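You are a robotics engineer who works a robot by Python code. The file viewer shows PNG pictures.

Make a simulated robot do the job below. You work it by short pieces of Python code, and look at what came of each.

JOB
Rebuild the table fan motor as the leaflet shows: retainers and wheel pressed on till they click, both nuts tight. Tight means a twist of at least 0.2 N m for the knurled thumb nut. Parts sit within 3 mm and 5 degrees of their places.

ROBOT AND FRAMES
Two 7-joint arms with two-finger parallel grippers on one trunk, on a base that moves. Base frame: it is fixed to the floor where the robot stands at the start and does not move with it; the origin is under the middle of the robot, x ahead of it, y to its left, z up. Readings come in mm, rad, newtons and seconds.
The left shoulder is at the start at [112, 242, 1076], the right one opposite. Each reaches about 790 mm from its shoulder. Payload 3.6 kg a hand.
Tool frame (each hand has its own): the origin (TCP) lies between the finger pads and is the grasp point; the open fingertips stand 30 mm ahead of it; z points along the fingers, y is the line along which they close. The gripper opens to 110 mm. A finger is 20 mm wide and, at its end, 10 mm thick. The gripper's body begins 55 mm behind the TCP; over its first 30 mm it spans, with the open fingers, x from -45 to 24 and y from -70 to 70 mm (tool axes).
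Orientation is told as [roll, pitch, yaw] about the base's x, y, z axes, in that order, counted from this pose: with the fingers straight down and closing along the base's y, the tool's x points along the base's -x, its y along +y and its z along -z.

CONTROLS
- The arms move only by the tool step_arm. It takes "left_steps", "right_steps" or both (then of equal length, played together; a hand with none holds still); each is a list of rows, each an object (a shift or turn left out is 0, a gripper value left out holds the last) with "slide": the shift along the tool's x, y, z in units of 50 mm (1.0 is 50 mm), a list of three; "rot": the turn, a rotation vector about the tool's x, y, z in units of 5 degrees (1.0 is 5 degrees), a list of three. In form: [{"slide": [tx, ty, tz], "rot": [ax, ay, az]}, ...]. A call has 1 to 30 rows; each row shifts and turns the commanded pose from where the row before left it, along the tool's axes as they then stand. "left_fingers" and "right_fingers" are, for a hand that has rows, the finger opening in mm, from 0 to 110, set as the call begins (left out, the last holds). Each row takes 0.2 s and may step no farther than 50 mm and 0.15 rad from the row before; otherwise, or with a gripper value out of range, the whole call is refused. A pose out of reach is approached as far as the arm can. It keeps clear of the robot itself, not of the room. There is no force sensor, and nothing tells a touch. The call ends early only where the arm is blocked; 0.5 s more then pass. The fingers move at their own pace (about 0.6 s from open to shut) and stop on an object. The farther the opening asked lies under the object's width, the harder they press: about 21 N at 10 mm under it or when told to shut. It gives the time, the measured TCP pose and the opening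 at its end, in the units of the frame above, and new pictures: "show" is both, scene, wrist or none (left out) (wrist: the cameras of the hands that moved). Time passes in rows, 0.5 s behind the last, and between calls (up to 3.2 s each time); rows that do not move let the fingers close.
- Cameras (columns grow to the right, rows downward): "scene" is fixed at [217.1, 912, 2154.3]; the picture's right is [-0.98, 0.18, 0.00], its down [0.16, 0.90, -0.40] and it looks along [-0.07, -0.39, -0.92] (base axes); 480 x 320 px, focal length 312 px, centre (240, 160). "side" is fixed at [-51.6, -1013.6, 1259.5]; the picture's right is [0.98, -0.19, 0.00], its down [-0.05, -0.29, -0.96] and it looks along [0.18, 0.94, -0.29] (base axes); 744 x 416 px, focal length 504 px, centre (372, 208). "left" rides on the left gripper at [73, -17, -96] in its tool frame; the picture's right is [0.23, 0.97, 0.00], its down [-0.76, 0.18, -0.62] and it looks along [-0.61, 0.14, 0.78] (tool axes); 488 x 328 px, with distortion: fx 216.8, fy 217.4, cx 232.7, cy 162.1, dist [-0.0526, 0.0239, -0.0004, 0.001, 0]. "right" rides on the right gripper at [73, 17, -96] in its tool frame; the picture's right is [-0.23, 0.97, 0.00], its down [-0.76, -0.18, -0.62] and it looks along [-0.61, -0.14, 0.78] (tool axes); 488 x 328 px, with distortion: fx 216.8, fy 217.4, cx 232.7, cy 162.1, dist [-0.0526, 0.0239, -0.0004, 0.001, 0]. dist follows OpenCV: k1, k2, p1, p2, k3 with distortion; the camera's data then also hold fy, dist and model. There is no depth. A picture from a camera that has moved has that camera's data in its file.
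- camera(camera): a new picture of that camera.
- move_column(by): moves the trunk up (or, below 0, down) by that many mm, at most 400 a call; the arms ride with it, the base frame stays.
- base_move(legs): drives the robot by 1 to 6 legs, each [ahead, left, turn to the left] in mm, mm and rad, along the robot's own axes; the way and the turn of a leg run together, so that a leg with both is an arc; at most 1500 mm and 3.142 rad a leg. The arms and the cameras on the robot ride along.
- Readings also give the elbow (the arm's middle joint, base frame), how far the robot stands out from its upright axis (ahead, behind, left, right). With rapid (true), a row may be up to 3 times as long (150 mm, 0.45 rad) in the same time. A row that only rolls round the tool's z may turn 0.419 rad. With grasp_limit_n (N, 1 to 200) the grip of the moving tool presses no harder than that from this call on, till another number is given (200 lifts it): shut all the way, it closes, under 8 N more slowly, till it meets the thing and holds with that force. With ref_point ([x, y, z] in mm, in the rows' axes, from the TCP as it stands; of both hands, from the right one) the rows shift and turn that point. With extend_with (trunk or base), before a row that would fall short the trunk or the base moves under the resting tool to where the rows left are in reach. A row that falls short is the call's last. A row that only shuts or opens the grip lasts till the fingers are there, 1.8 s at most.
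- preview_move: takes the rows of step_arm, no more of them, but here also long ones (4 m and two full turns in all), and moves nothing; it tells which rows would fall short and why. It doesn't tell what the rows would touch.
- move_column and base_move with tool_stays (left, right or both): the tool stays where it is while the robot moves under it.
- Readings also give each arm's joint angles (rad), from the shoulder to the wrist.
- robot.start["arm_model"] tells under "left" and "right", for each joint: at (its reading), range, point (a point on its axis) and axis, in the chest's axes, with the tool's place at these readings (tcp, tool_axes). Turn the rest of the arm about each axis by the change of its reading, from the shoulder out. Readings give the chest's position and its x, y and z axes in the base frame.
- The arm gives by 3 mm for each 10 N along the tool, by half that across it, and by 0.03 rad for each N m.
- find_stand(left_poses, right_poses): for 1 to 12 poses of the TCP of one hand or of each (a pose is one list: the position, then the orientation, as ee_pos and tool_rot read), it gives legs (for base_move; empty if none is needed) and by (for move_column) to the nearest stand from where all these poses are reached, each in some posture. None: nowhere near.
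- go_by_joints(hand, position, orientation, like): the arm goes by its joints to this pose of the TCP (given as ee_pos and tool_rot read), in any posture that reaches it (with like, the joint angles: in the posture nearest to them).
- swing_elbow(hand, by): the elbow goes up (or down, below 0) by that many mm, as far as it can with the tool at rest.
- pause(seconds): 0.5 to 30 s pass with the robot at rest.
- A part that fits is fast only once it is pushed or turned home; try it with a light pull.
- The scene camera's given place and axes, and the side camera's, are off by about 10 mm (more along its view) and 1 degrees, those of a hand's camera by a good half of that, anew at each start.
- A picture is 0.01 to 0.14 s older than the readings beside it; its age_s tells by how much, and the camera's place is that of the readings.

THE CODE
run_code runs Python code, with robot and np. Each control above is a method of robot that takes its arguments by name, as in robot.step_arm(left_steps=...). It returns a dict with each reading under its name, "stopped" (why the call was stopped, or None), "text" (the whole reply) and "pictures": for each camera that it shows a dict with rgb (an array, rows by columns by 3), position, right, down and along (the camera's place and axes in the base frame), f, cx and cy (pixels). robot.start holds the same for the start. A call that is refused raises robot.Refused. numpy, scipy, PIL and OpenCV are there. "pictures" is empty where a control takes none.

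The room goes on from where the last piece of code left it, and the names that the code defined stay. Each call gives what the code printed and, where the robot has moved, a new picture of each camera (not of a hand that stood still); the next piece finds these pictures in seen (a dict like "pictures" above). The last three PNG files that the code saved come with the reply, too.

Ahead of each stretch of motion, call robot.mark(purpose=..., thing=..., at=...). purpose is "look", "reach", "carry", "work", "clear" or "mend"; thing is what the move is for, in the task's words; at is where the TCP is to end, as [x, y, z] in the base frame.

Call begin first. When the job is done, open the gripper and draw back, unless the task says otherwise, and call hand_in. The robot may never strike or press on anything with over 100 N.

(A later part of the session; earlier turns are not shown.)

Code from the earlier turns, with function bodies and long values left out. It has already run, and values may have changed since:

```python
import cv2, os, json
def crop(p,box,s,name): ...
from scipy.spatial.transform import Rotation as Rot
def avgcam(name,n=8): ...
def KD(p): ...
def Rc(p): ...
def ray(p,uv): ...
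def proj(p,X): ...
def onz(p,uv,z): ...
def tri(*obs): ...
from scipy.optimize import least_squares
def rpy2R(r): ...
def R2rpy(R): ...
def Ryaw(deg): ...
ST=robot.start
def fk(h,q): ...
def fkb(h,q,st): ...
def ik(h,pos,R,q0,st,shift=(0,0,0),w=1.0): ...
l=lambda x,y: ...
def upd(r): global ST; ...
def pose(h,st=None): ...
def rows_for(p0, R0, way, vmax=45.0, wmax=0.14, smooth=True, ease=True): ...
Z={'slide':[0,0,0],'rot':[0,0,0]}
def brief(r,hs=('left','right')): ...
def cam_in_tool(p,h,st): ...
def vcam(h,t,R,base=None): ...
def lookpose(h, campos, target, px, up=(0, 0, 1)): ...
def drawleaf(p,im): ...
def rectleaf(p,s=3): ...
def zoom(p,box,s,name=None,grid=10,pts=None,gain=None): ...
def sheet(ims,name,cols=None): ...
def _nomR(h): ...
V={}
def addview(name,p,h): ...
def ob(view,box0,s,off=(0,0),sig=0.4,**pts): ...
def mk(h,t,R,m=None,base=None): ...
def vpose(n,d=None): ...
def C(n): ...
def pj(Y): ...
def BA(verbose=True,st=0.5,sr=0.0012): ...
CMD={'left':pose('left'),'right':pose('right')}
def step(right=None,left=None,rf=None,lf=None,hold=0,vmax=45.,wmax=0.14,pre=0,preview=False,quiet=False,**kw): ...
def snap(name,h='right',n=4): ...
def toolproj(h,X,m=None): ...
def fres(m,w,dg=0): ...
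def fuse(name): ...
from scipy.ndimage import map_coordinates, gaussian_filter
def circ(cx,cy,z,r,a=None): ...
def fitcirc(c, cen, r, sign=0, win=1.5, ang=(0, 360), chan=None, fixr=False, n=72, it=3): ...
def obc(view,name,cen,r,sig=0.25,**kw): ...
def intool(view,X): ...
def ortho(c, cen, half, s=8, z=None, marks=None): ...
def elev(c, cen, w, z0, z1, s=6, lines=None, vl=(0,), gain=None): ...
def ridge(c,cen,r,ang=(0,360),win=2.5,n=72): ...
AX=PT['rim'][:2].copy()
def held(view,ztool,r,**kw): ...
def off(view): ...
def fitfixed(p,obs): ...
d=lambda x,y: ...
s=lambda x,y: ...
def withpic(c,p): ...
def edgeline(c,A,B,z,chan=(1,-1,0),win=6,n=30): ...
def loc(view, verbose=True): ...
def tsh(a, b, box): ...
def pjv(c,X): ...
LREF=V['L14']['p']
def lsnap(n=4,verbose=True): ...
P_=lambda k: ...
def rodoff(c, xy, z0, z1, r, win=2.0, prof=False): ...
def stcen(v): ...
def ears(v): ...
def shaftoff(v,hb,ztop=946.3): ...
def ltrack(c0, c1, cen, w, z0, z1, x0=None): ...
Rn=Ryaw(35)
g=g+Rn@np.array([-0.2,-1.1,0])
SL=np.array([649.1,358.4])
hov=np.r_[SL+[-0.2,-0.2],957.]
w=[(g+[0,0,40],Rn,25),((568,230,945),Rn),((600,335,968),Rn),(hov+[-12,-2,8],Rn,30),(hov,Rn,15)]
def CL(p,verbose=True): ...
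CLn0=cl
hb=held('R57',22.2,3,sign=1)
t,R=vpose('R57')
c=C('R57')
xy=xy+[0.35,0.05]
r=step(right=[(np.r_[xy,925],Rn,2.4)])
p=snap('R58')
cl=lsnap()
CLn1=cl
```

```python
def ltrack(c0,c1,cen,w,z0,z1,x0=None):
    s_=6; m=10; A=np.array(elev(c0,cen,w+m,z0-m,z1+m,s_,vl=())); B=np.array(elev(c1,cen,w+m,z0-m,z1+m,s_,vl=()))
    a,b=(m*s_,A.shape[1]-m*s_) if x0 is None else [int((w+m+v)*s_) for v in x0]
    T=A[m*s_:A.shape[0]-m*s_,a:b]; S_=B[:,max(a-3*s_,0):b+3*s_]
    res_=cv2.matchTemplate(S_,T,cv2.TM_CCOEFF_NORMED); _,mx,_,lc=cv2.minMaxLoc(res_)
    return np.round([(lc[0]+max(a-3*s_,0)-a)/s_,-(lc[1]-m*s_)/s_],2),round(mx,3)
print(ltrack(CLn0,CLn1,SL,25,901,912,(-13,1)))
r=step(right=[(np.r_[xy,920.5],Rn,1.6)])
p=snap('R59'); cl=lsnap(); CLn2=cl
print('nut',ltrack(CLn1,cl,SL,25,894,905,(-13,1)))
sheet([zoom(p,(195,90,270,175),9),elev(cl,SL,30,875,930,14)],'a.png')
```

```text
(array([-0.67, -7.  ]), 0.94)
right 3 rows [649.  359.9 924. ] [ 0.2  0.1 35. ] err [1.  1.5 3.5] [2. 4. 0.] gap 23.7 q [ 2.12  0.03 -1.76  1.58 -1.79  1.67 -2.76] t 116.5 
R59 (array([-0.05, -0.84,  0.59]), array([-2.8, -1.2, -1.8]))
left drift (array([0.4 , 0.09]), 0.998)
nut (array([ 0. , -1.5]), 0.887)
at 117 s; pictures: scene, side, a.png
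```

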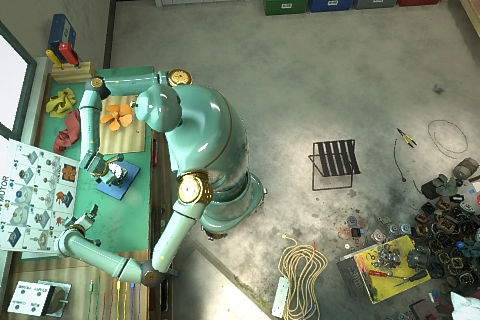

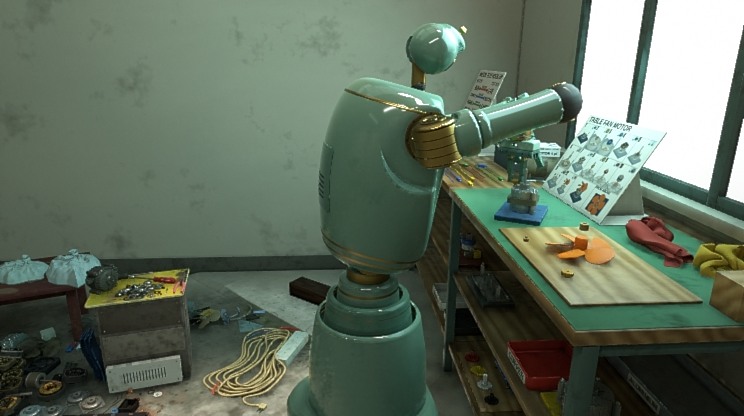

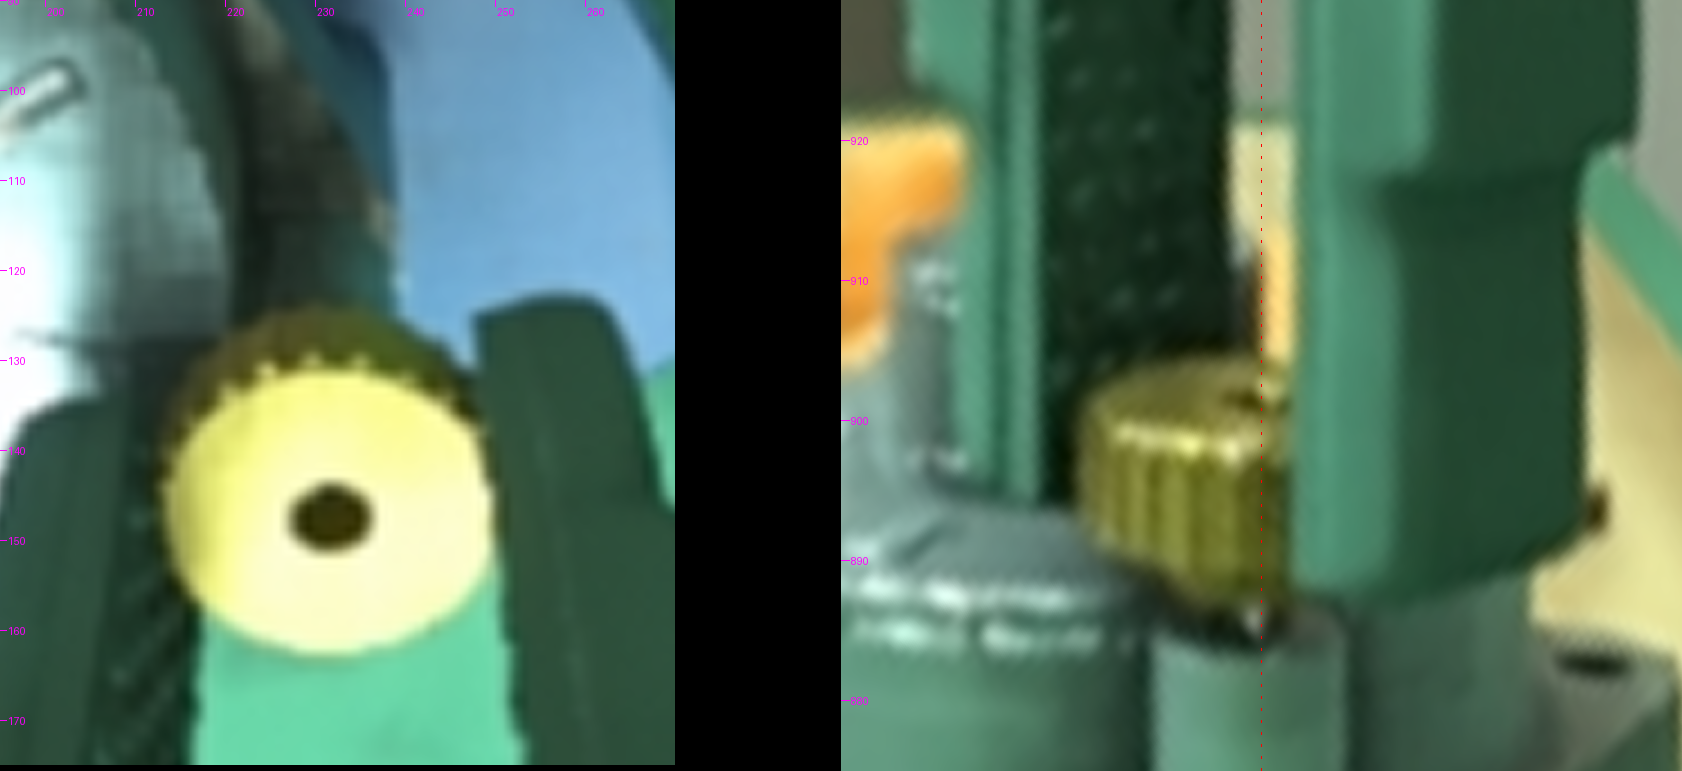

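```python
YAW=35.
def roll(deg,per=23.,pre=None,post=None,rf=None,hold=0,first=0,quiet=False,**kw):
    # deg>0: clockwise seen from above; pre/post: base-frame shifts before/after
    global YAW
    p0,R0_=CMD['right']; rows=[dict(Z) for _ in range(first)]
    if pre is not None: rows.append({'slide':(R0_.T@np.array(pre,float)/50).tolist(),'rot':[0,0,0]}); p0=p0+pre
    n=int(np.ceil(abs(deg)/per-1e-9))
    rows+=[{'rot':[0,0,deg/n/5]} for _ in range(n)]
    R1_=R0_@Rot.from_rotvec([0,0,np.radians(deg)]).as_matrix()
    if post is not None: rows.append({'slide':(R1_.T@np.array(post,float)/50).tolist(),'rot':[0,0,0]}); p0=p0+post
    rows+=[dict(Z) for _ in range(hold)]
    if rf is not None: kw['right_fingers']=rf
    r=upd(robot.step_arm(right_steps=rows,**kw)); CMD['right']=(p0,R1_); YAW-=deg
    t,R=pose('right')
    if not quiet: print('yaw',round(YAW,1),len(rows),'rows',t.round(1),'err',(t-p0).round(1),(Rot.from_matrix(R@R1_.T).as_rotvec()*1000).round(0),'gap',r['right_finger_gap'],'q',np.round(r['right_joint angles'],2),'t',r['t'],r['stopped'] or '')
    return r
robot.mark(purpose='work',thing='first thumb nut',at=[*xy.round(1),921])
r=roll(180,pre=np.array([0.2,0,0.8]))
p=snap('R60'); cl=lsnap(); CLn3=cl
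print('nut',ltrack(CLn2,cl,SL,25,893,904,(-13,1)),'stator',ltrack(CLn2,cl,AX,50,842,865,(-50,-30)))
sheet([zoom(p,(195,90,270,175),9),elev(cl,SL,30,875,930,14)],'a.png')
```

```text
yaw -145.0 9 rows [648.5 359.6 923.6] err [0.3 1.2 2.3] [ 2. -1.  3.] gap 23.7 q [ 1.91  0.04 -1.53  1.59 -2.14  1.97  0.28] t 118.7 
R60 (array([ 0.08, -1.13,  0.03]), array([0.1, 1.7, 2.6]))
left drift (array([ 0.22, -0.17]), 0.995)
nut (array([-0.17, -0.33]), 0.873) stator (array([-0.17,  0.17]), 0.996)
at 119 s; pictures: scene, right, side, a.png
```

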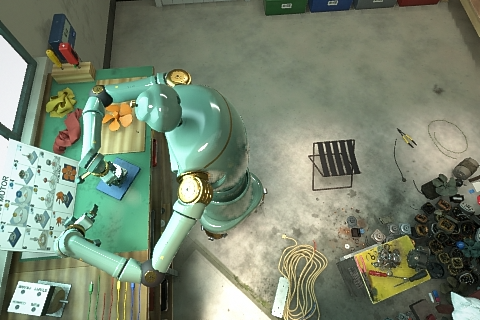

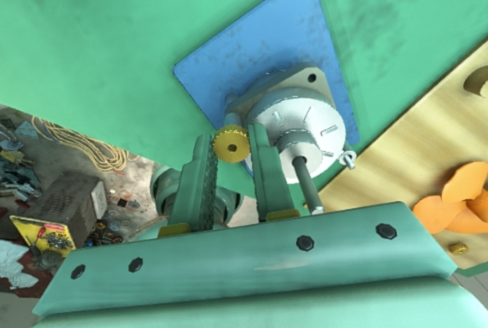

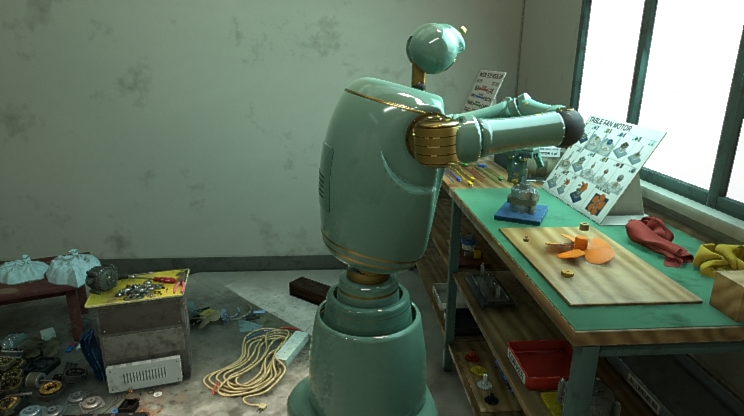

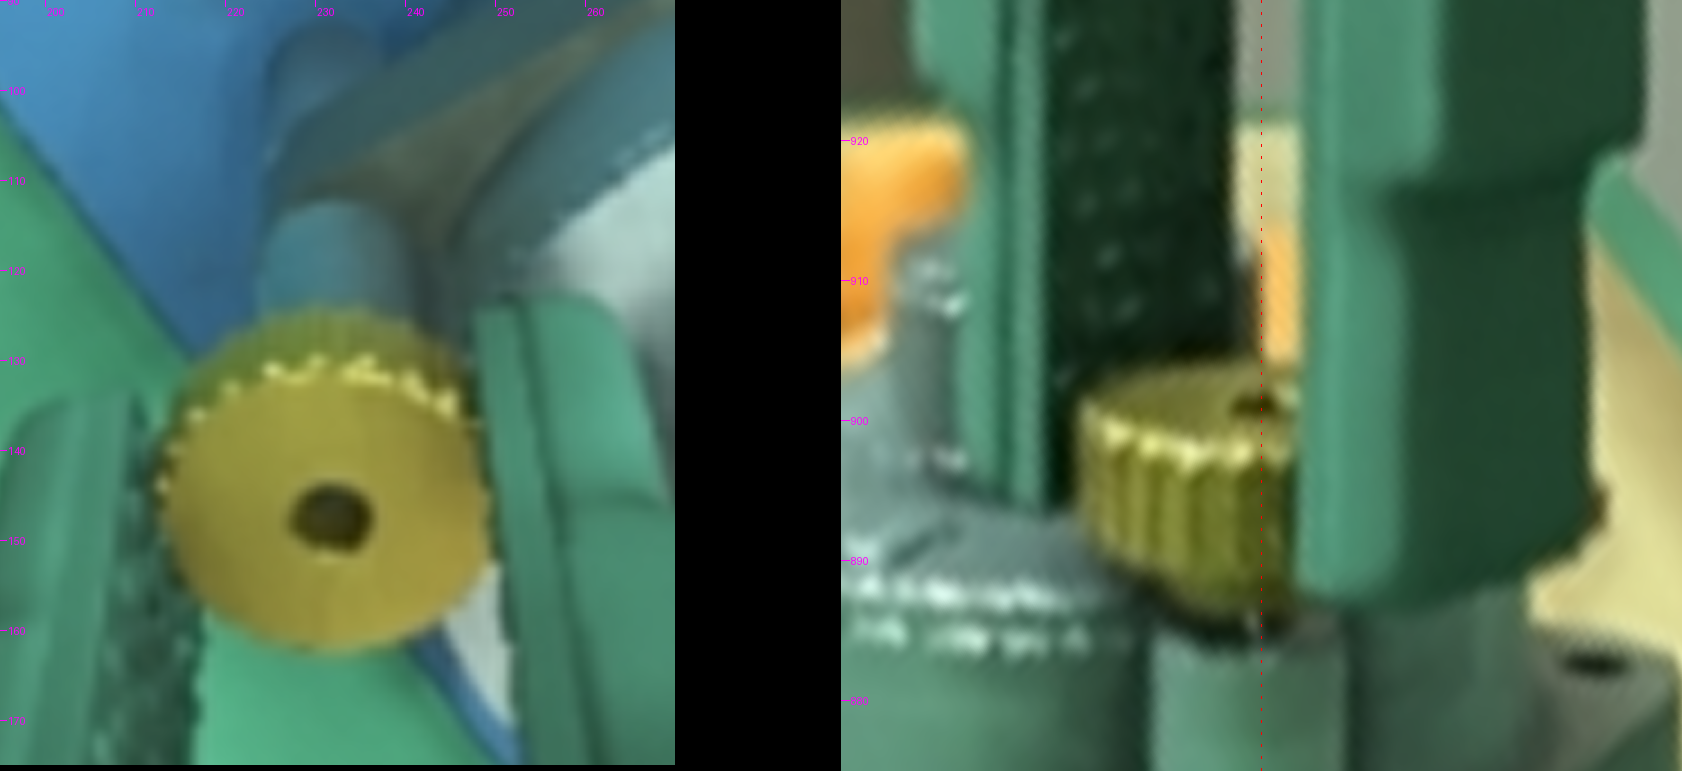

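```python
def teeth(p,z=22.2,c0=(0,-0.1)):
    # phase of the knurl in the tool frame, from the near rim of the nut's top and its near wall
    a=np.radians(np.linspace(-55,45,201)); out=[]
    g=p['rgb'].astype(float)[...,:2].mean(2)
    for rr,zz in[(12.8,z+0.3),(12.9,z+4),(12.9,z+7.6)]:
        uv=toolproj('right',np.c_[c0[0]+rr*np.cos(a),c0[1]+rr*np.sin(a),np.full(len(a),zz)])
        I=map_coordinates(g,[uv[:,1],uv[:,0]],order=3); I=(I-gaussian_filter(I,20))*np.hanning(len(a))
        F=(I*np.exp(-1j*24*a)).sum(); out.append((round(np.degrees(-np.angle(F))/24,1),round(abs(F)/100,1)))
    return out
for v in('R57','R58','R59','R60'): print(v,teeth(V[v]['p']))
r=roll(150)
p=snap('R61'); print(teeth(p))
r=roll(-335,pre=np.array([0,0,1.4]),rf=31)
cl=lsnap(); print('nut',ltrack(CLn2,cl,SL,25,893,904,(-13,1))); CLn4=cl
sheet([zoom(p,(195,100,270,175),9),elev(cl,SL,30,875,930,14)],'a.png')
```

```text
R57 [(np.float64(-6.8), np.float64(15.9)), (np.float64(4.0), np.float64(1.2)), (np.float64(-0.5), np.float64(8.3))]
R58 [(np.float64(-6.7), np.float64(15.8)), (np.float64(5.3), np.float64(0.6)), (np.float64(-6.5), np.float64(2.3))]
R59 [(np.float64(-6.6), np.float64(17.0)), (np.float64(5.0), np.float64(1.4)), (np.float64(-6.3), np.float64(2.1))]
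R60 [(np.float64(-4.7), np.float64(13.4)), (np.float64(0.1), np.float64(0.5)), (np.float64(-6.4), np.float64(1.9))]
yaw -295.0 7 rows [648.5 359.  922.9] err [0.3 0.6 1.6] [ 1. -3.  3.] gap 23.7 q [ 1.69  0.01 -1.3   1.59 -2.58  2.33  2.67] t 120.5 
R61 (array([ 0.32,  1.26, -0.31]), array([-0.9, -1.6,  0.8]))
[(np.float64(-6.6), np.float64(16.3)), (np.float64(6.3), np.float64(1.4)), (np.float64(-6.6), np.float64(1.7))]
yaw 40.0 16 rows [648.8 358.6 922.9] err [0.6 0.2 0.2] [ 1. -0.  4.] gap 30.7 q [ 2.14  0.02 -1.79  1.58 -1.74  1.62 -2.84] t 124.2 
left drift (array([ 0.13, -0.07]), 0.997)
nut (array([ 0. , -0.5]), 0.872)
at 124 s; pictures: scene, right, side, a.png
```

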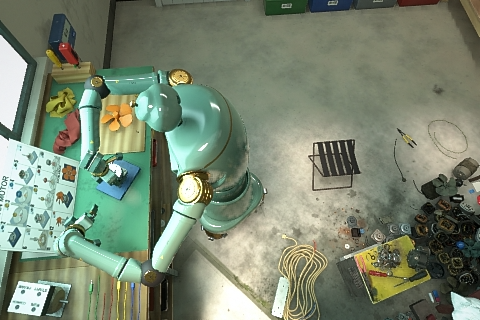

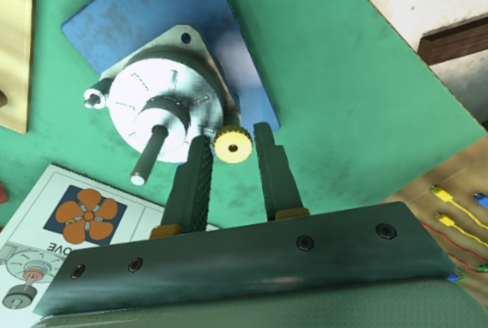

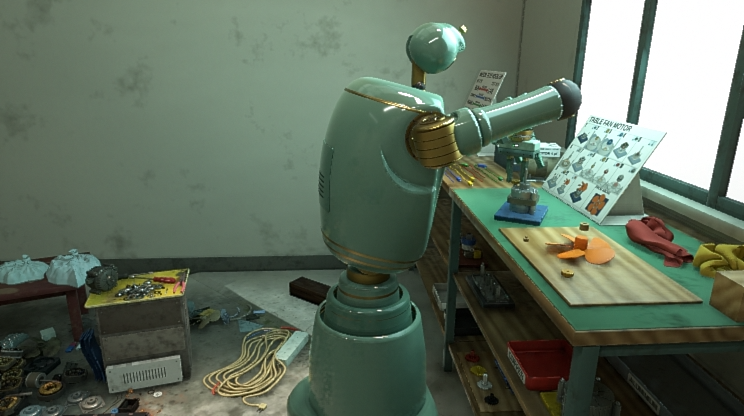

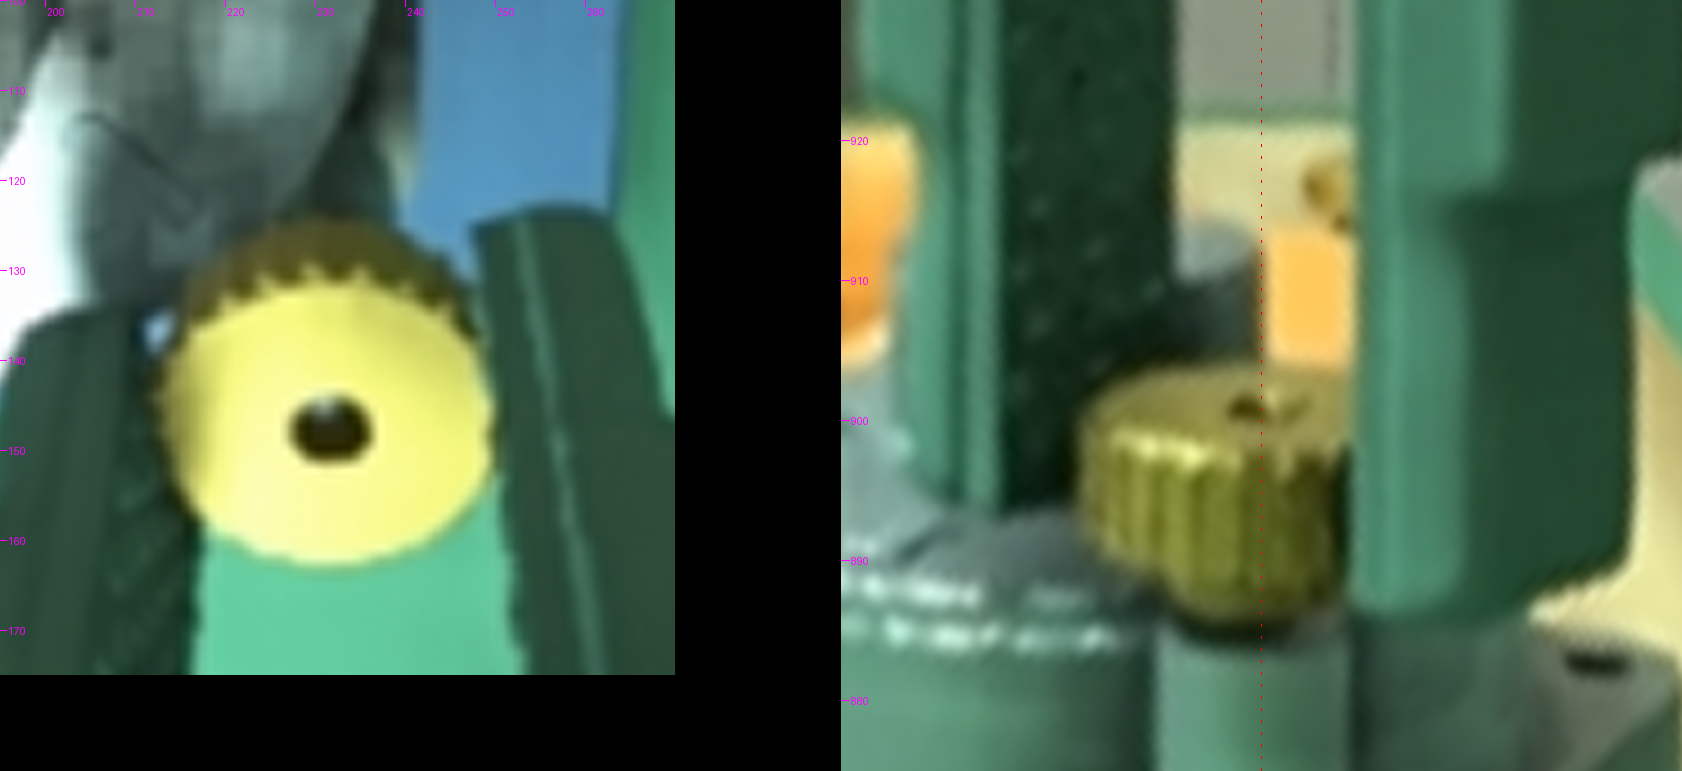

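```python
def nutin(p,z):
    v='tmp'; p=dict(p); p['st']=ST; addview(v,p,'right'); t,R=vpose(v)
    X,rr,e,fr=fitcirc(C(v),t+R@np.array([0,0,z]),2.95,sign=1,win=2); h=intool(v,X); del V[v]; return h
def gapprof(cl,S,z0=880,z1=906):
    im=np.array(elev(cl,S,2,z0,z1,10,vl=())).astype(float)[:,-16:-1].mean(1); return im
def nutz(cl,S,ref,x0=(-11,-1),z=(896,905)):
    s_=6;m=6; A=np.array(elev(ref,S,30,z[0]-m,z[1]+m,s_,vl=())).astype(float);B=np.array(elev(cl,S,30,z[0]-m,z[1]+m,s_,vl=())).astype(float)
    a,b=[int((30+v)*s_) for v in x0]; f=lambda I:(I[:,a:b,0]-I[:,a:b,2]).mean(1)
    fa,fb=f(A),f(B); k=np.arange(len(fa)); ds=np.arange(-5,5,0.02); sel=k[m*s_:-m*s_]
    cc=[np.corrcoef(fa[sel],np.interp(sel+d_*s_,k,fb))[0,1] for d_ in ds]; return -round(ds[int(np.argmax(cc))],2),round(max(cc),3)
print([nutz(q,SL,CLn2,z=(899,908)) for q in(CLn1,CLn3,CLn4)])
def stroke(dz=-0.45,deg=345,zt=22.1,fix=True):
    p=avgcam('right',3); h=nutin(p,zt); ph0=teeth(p,zt,h[:2])[0]
    corr=CMD['right'][1]@np.array([h[0],h[1]+0.1,0])*0.7 if fix else np.zeros(3)
    roll(deg,pre=corr+[0,0,dz],rf=0,first=1)
    p=avgcam('right',3); h1=nutin(p,zt); ph1=teeth(p,zt,h1[:2])[0]
    print('  nut in tool',h.round(2),h1.round(2),'teeth',ph0,ph1); return p
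p=stroke(dz=-0.6)
r=roll(-345,pre=np.array([0,0,-0.1]),rf=31)
cl=lsnap(); CLn5=cl; print('nut dz',nutz(cl,SL,CLn4,z=(898,907)),'stator',ltrack(CLn2,cl,AX,50,842,865,(-50,-30)))
sheet([elev(q,SL,20,875,912,18) for q in(CLn4,cl)],'a.png')
```

```text
[(np.float64(1.16), np.float64(1.0)), (np.float64(-0.18), np.float64(1.0)), (np.float64(-0.36), np.float64(0.999))]
yaw -305.0 17 rows [649.3 357.9 922.6] err [ 1.3 -0.8  0.5] [-4.  1. -1.] gap 23.7 q [ 1.69  0.01 -1.3   1.58 -2.58  2.34  2.85] t 128.3 
  nut in tool [-0.24  0.43 22.1 ] [-1.26 -0.22 22.1 ] teeth (np.float64(-1.5), np.float64(15.5)) (np.float64(-0.9), np.float64(16.3))
yaw 40.0 16 rows [649.4 358.  922.3] err [ 1.4 -0.7  0.3] [ 2. -2.  4.] gap 30.6 q [ 2.15  0.02 -1.8   1.59 -1.74  1.61 -2.83] t 132.2 
left drift (array([ 0.14, -0.09]), 0.997)
nut dz (np.float64(-0.76), np.float64(1.0)) stator (array([0.  , 0.17]), 0.996)
at 132 s; pictures: scene, side, a.png
```

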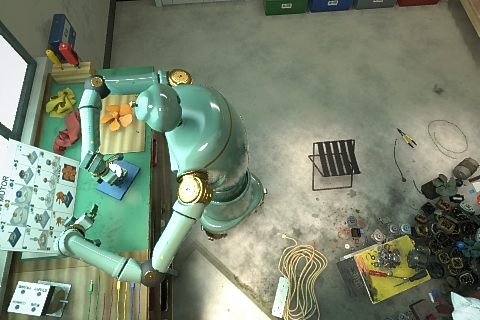

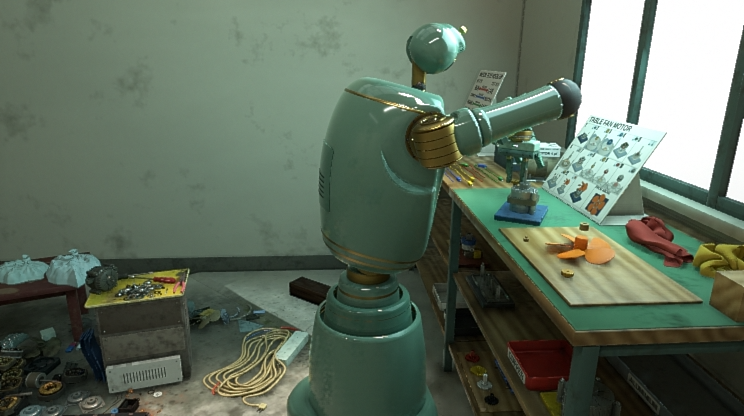

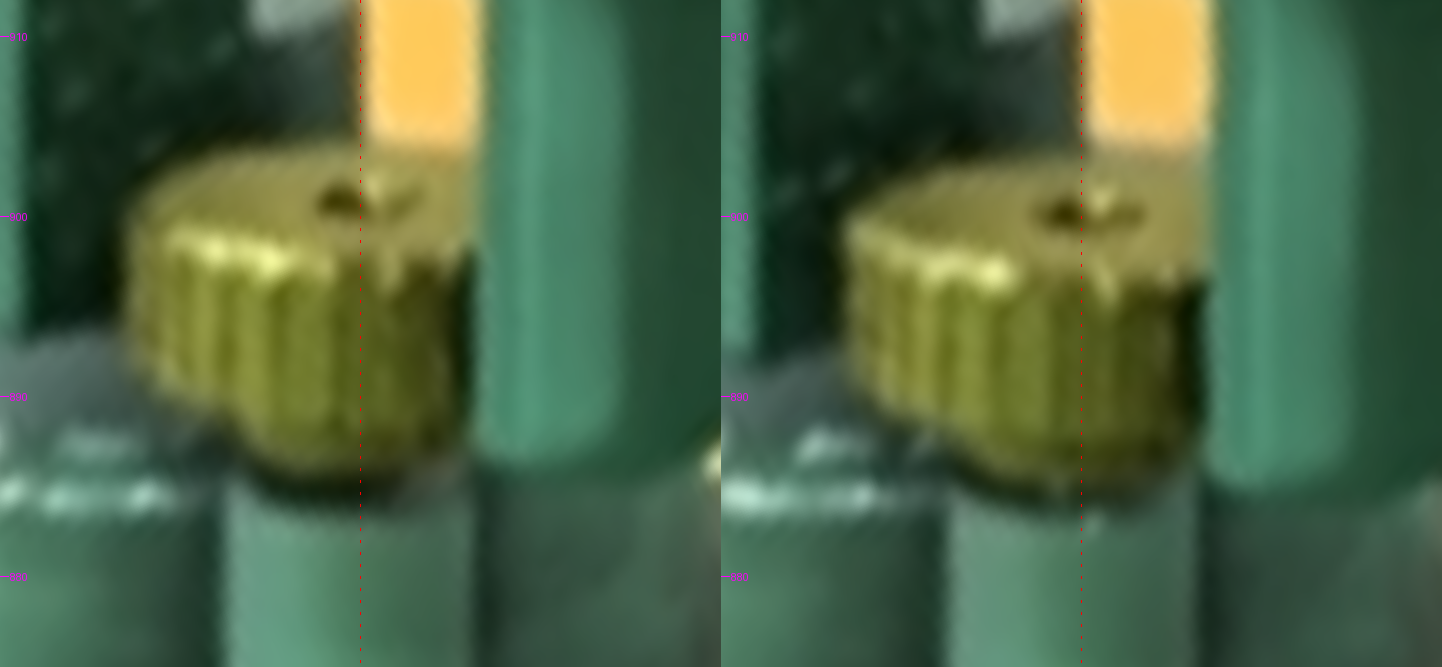

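```python
p=stroke(dz=-0.6,zt=22.0)
r=roll(-345,pre=np.array([0,0,-0.1]),rf=31)
cl=lsnap(); CLn6=cl; print('nut dz',nutz(cl,SL,CLn5,z=(897,906)),'stator',ltrack(CLn2,cl,AX,50,842,865,(-50,-30)))
sheet([elev(q,SL,20,875,912,18) for q in(CLn5,cl)],'a.png')
```

```text
yaw -305.0 17 rows [649.1 359.2 921.6] err [0.5 0.1 0.2] [-2.  2. -9.] gap 23.7 q [ 1.7   0.01 -1.32  1.58 -2.53  2.29  2.89] t 136.3 
  nut in tool [-0.89 -0.23 22.  ] [-1.01 -0.24 22.  ] teeth (np.float64(-0.3), np.float64(17.0)) (np.float64(-1.9), np.float64(14.6))
yaw 40.0 16 rows [649.4 360.4 921.7] err [0.8 1.3 0.4] [1. 1. 3.] gap 30.8 q [ 2.13  0.02 -1.8   1.58 -1.74  1.61 -2.83] t 140.8 
left drift (array([ 0.1 , -0.06]), 0.998)
nut dz (np.float64(-0.68), np.float64(1.0)) stator (array([-0.17,  0.17]), 0.997)
at 141 s; pictures: scene, side, a.png
```

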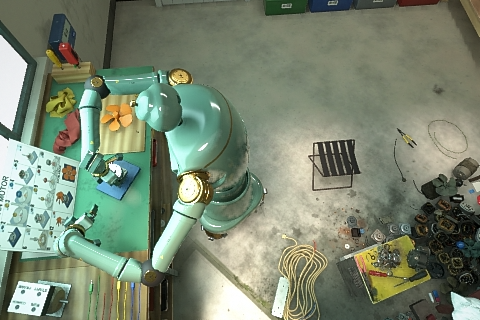

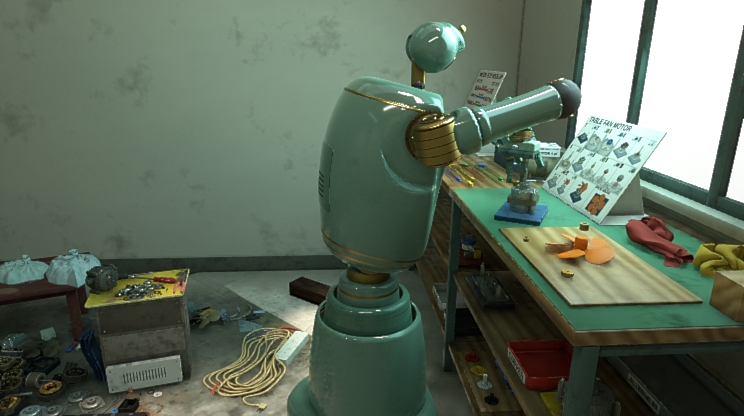

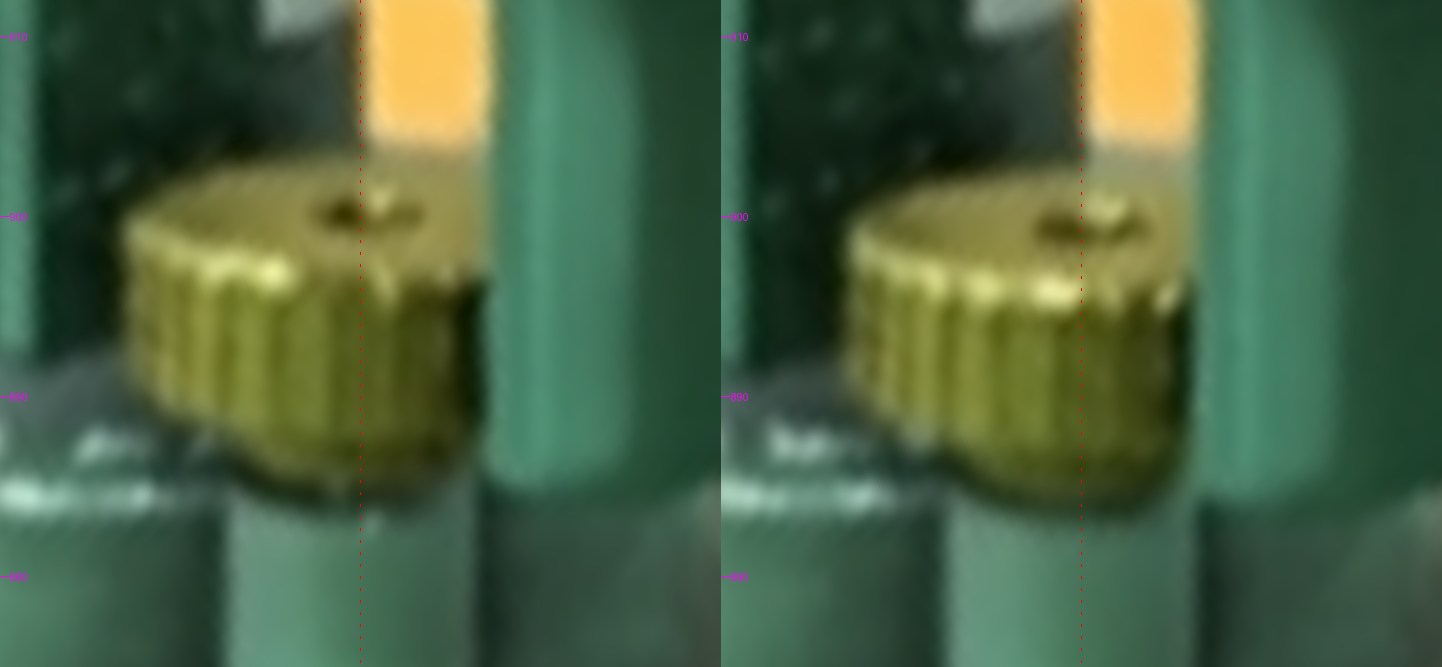

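```python
def plateshift(cl,ref=None):
    o=tsh(ref or CLn2,cl,(140,0,200,85)); return o[0]
def part(deg,zt,first=False,dz=-0.3,S=None):
    if first:
        p=avgcam('right',3); h=nutin(p,zt); print('  open: nut',h.round(2),'teeth',teeth(p,zt,h[:2])[0])
        roll(deg,pre=CMD['right'][1]@np.array([h[0],h[1]+0.1,0])*0.5+[0,0,dz],rf=0,first=1)
    else: roll(deg)
    p=avgcam('right',3); h=nutin(p,zt); cl=lsnap(3,False); ph=teeth(p,zt,h[:2])
    st_=ltrack(CLn2,cl,AX,50,842,865,(-50,-30))
    print('  nut',h.round(2),'teeth',[tuple(map(float,q)) for q in ph],'stator',st_[0]); return p,cl,ph[0][0],st_[0]
ims=[]; last=None
for k in range(4):
    p,cl,ph,st_=part(84,22.0,first=(k==0),dz=-0.5); ims.append(zoom(p,(205,115,260,170),8))
    if np.abs(st_).max()>1 or (last is not None and abs((ph-last+7.5)%15-7.5)>3): break
    last=ph
sheet(ims,'a.png',4); elev(cl,SL,20,875,912,18).save('b.png')
```

```text
open: nut [ 0.1   0.08 22.  ] teeth (np.float64(-1.3), np.float64(18.8))
yaw -44.0 6 rows [649.1 359.9 921.3] err [0.6 0.8 0.5] [-1.  1. -6.] gap 23.9 q [ 2.09  0.03 -1.74  1.59 -1.83  1.7  -1.37] t 142.7 
  nut [ 0.17 -0.03 22.  ] teeth [(-0.9, 14.4), (-5.6, 0.3), (-1.8, 1.1)] stator [0.   0.17]
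yaw -128.0 4 rows [648.5 359.6 921.1] err [0.  0.5 0.3] [-3.  3. -6.] gap 23.9 q [ 2.    0.04 -1.64  1.58 -1.98  1.82  0.05] t 143.8 
  nut [ 2.0e-02 -1.4e-01  2.2e+01] teeth [(0.1, 15.0), (1.6, 1.6), (0.2, 1.8)] stator [0.   0.33]
yaw -212.0 4 rows [647.9 359.5 921.5] err [-0.6  0.4  0.7] [-3.  3. -1.] gap 23.9 q [ 1.88  0.04 -1.51  1.58 -2.18  2.    1.44] t 145.0 
  nut [ 0.16 -0.13 22.  ] teeth [(-2.3, 12.6), (-5.4, 2.6), (-2.0, 1.0)] stator [-0.17  0.17]
yaw -296.0 4 rows [648.3 359.5 921.5] err [-0.2  0.4  0.7] [-2. -1. -3.] gap 23.9 q [ 1.73  0.02 -1.35  1.58 -2.48  2.26  2.76] t 146.3 
  nut [ 0.03 -0.13 22.  ] teeth [(-4.0, 18.3), (-5.7, 1.3), (-5.8, 1.0)] stator [-0.17  0.17]
at 146 s; pictures: scene, right, side, a.png, b.png
```

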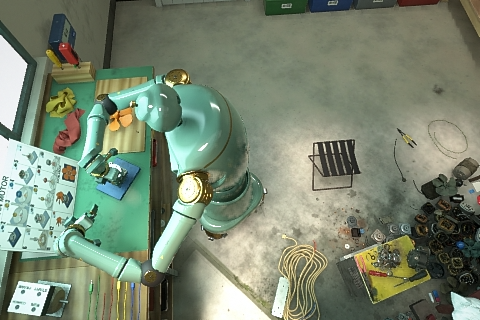

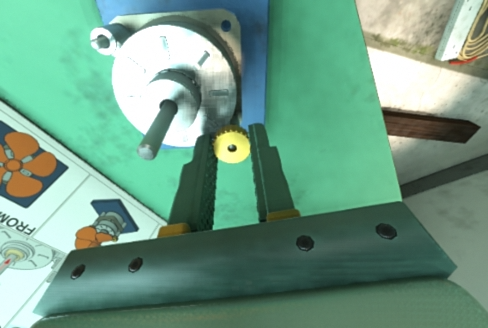

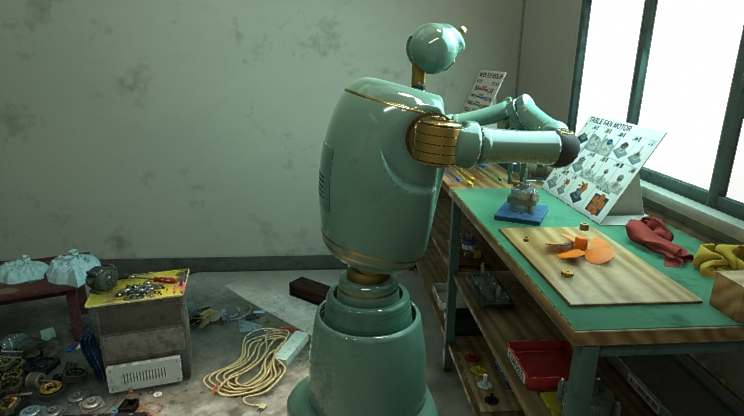

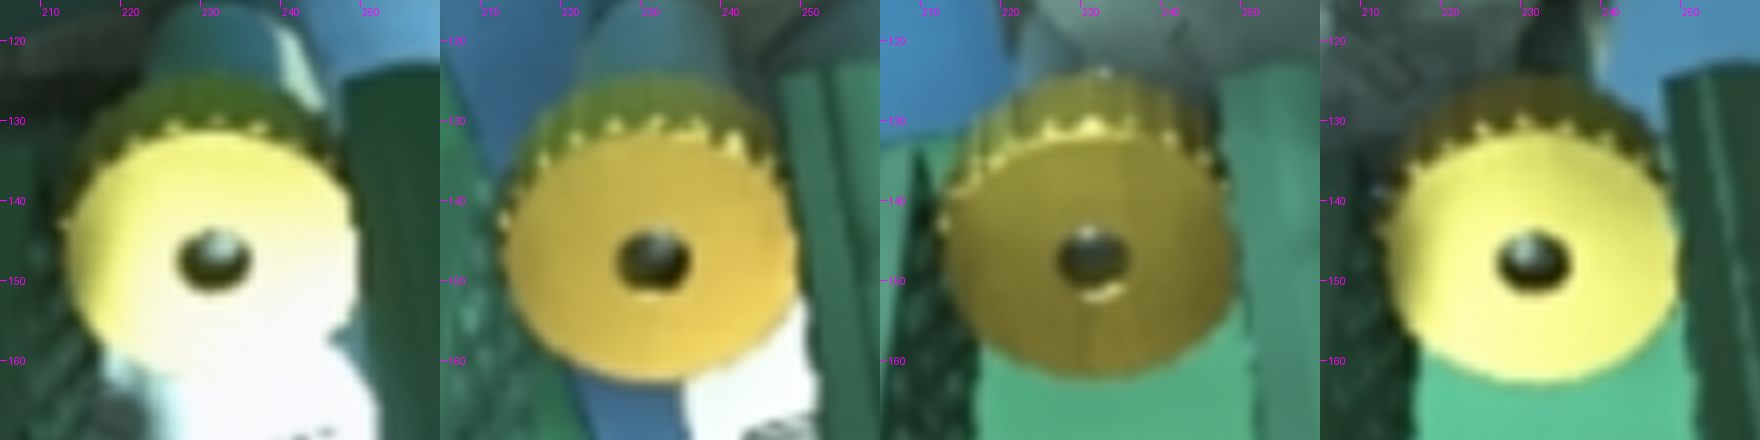

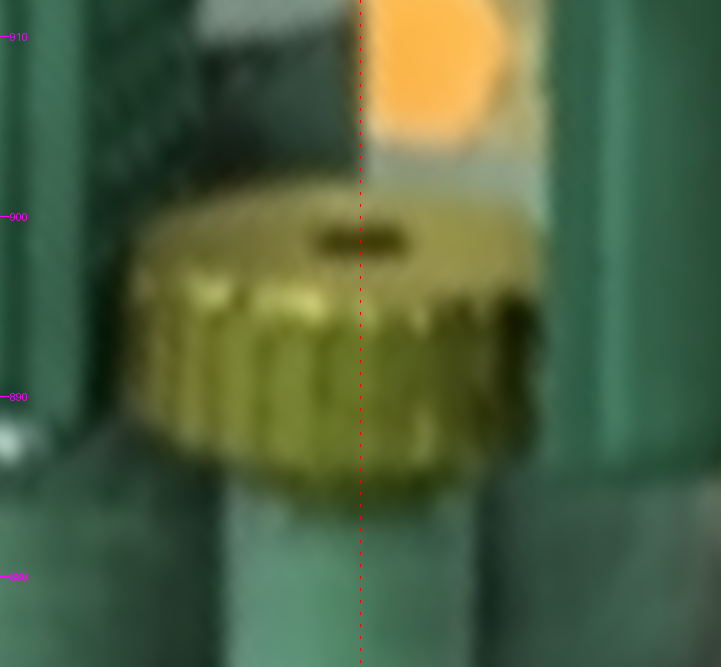

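```python
r=roll(-336,pre=np.array([0,0,-0.1]),rf=31)
cl=lsnap(); CLn7=cl; print('nut dz',nutz(cl,SL,CLn6,z=(897,906)))
ims=[]; last=None
for k in range(4):
    p,cl,ph,st_=part(82.5,22.0,first=(k==0),dz=-0.4); ims.append(zoom(p,(205,115,260,170),8))
    if k==0: last=teeth(seen['right'],22.0)[0][0]*0+ph
    if np.abs(st_).max()>1 or abs((ph-last+7.5)%15-7.5)>3.5: break
    last=ph
sheet(ims,'a.png',4); sheet([elev(q,SL,20,875,912,18) for q in(CLn7,cl)],'b.png')
```

```text
yaw 40.0 16 rows [650.2 360.  920.3] err [ 1.7  0.9 -0.4] [ 3. -1. -2.] gap 30.9 q [ 2.15  0.02 -1.8   1.58 -1.73  1.61 -2.83] t 150.0 
left drift (array([ 0.13, -0.07]), 0.998)
nut dz (np.float64(-0.78), np.float64(1.0))
  open: nut [ 0.96  0.21 22.  ] teeth (np.float64(2.8), np.float64(17.1))
yaw -42.5 6 rows [647.5 359.6 920.8] err [-0.5  0.7  0.5] [-1. -5. -4.] gap 23.7 q [ 2.08  0.03 -1.74  1.59 -1.84  1.7  -1.4 ] t 151.9 
  nut [-0.0e+00  2.0e-02  2.2e+01] teeth [(3.0, 11.9), (-0.9, 0.9), (2.0, 0.9)] stator [0.   0.17]
yaw -125.0 4 rows [647.3 359.6 920.5] err [-0.7  0.7  0.2] [-3.  3.  3.] gap 24.2 q [ 1.99  0.04 -1.64  1.58 -1.99  1.83 -0.01] t 153.1 
  nut [-0.14 -0.04 22.  ] teeth [(-5.9, 16.8), (-4.1, 1.3), (-6.8, 1.8)] stator [0.   0.17]
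at 153 s; pictures: scene, right, side, a.png, b.png
```

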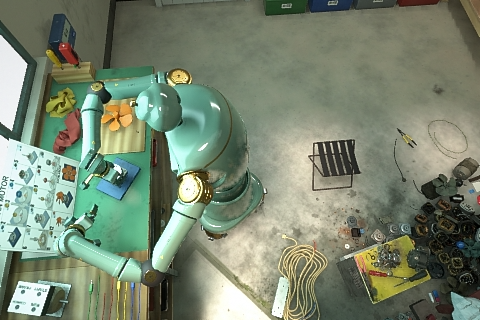

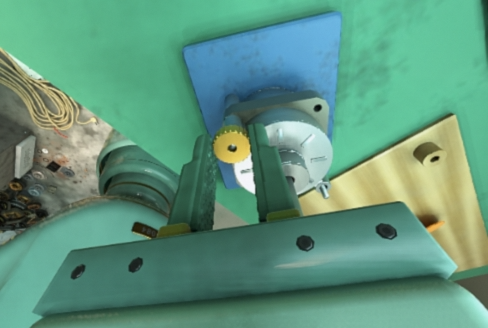

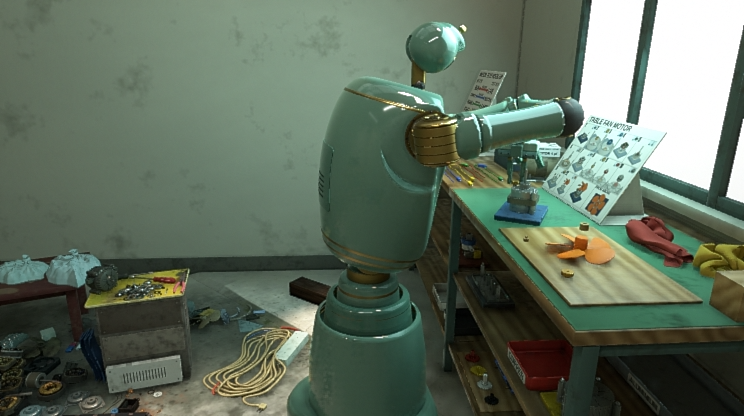

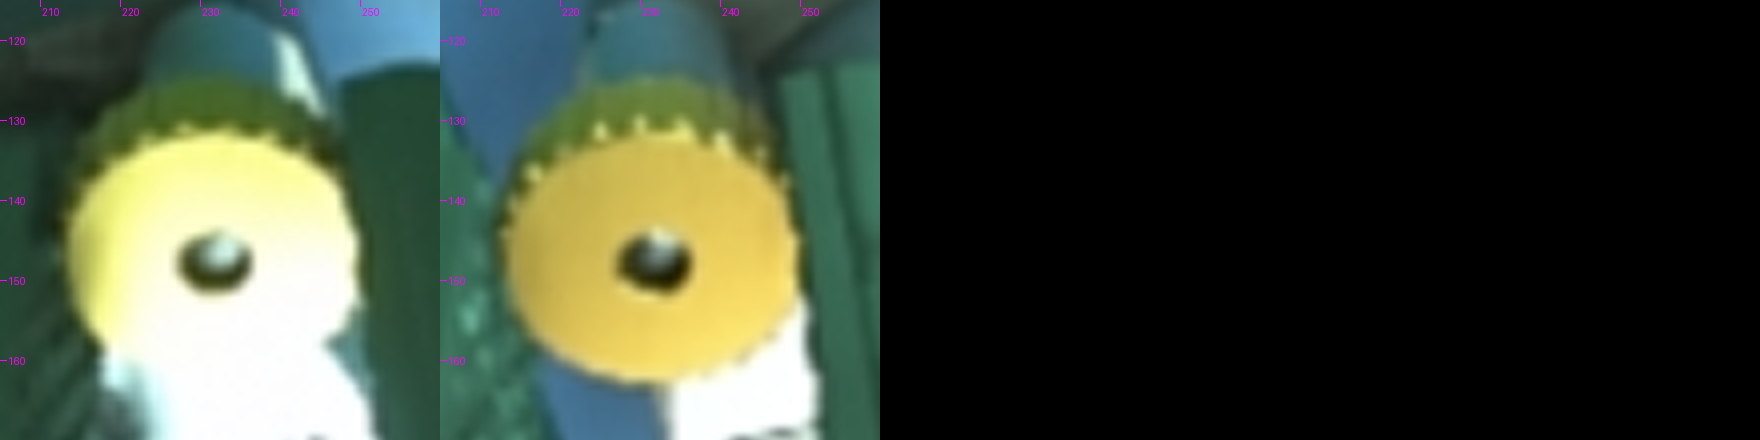

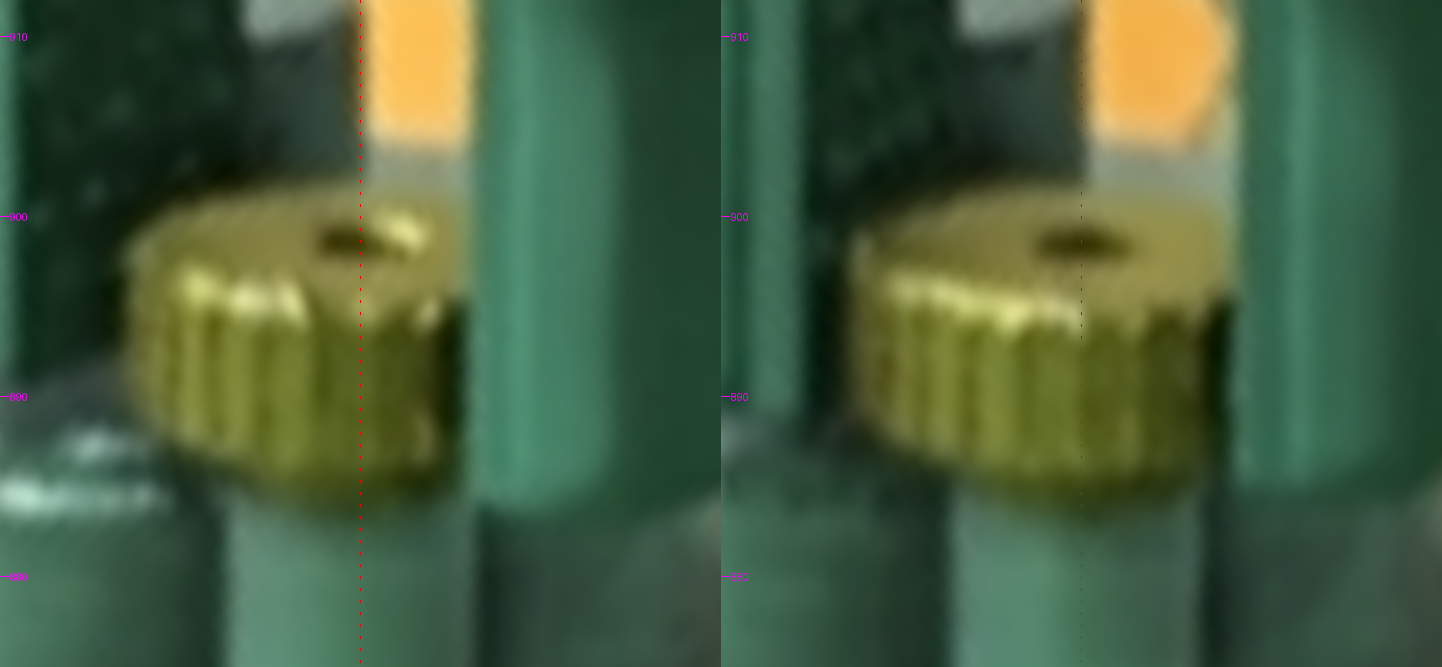

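```python
def yawby(pa,pb,stA):
    # hand's turn between two right-camera pictures, from features on the bench plane
    ga=cv2.cvtColor(pa['rgb'],cv2.COLOR_RGB2GRAY); gb=cv2.cvtColor(pb['rgb'],cv2.COLOR_RGB2GRAY)
    m=np.zeros_like(ga); m[3:112,3:-3]=255; m[112:190,3:170]=255; m[112:190,320:-3]=255
    f=cv2.goodFeaturesToTrack(ga,200,0.02,5,mask=m); f2,ok,_=cv2.calcOpticalFlowPyrLK(ga,gb,f,None,winSize=(15,15))
    f=f[ok.ravel()>0,0];f2=f2[ok.ravel()>0,0]; t,R=pose('right',stA); c=mk('right',t,R)
    X=onz(c,f,830); okk=(np.linalg.norm(X-c['position'],axis=1)<900)&(ray(c,f)[:,2]<-0.1); X=X[okk];f2=f2[okk]
    so=least_squares(lambda x:np.r_[(pjv(mk('right',t+x[:3],Rot.from_rotvec(x[3:]*1e-3).as_matrix()@R),X)-f2).ravel()/0.1,x[:3]/0.7],np.zeros(6),loss='cauchy')
    return so.x.round(2),len(X)
cl_a=cl
p,cl,ph,st_=part(20,22.0); pa=p; stA=ST
sheet([elev(q,SL,20,875,912,18) for q in(cl_a,cl)],'b.png')
```

```text
yaw -145.0 1 rows [649.1 359.9 919.2] err [ 1.1  1.  -1.1] [-2.  3.  3.] gap 23.7 q [ 1.96  0.04 -1.61  1.58 -2.02  1.86  0.33] t 153.8 
  nut [-0.85 -0.27 22.  ] teeth [(4.7, 11.2), (7.3, 0.7), (4.2, 1.9)] stator [0. 0.]
at 154 s; pictures: scene, right, side, b.png
```

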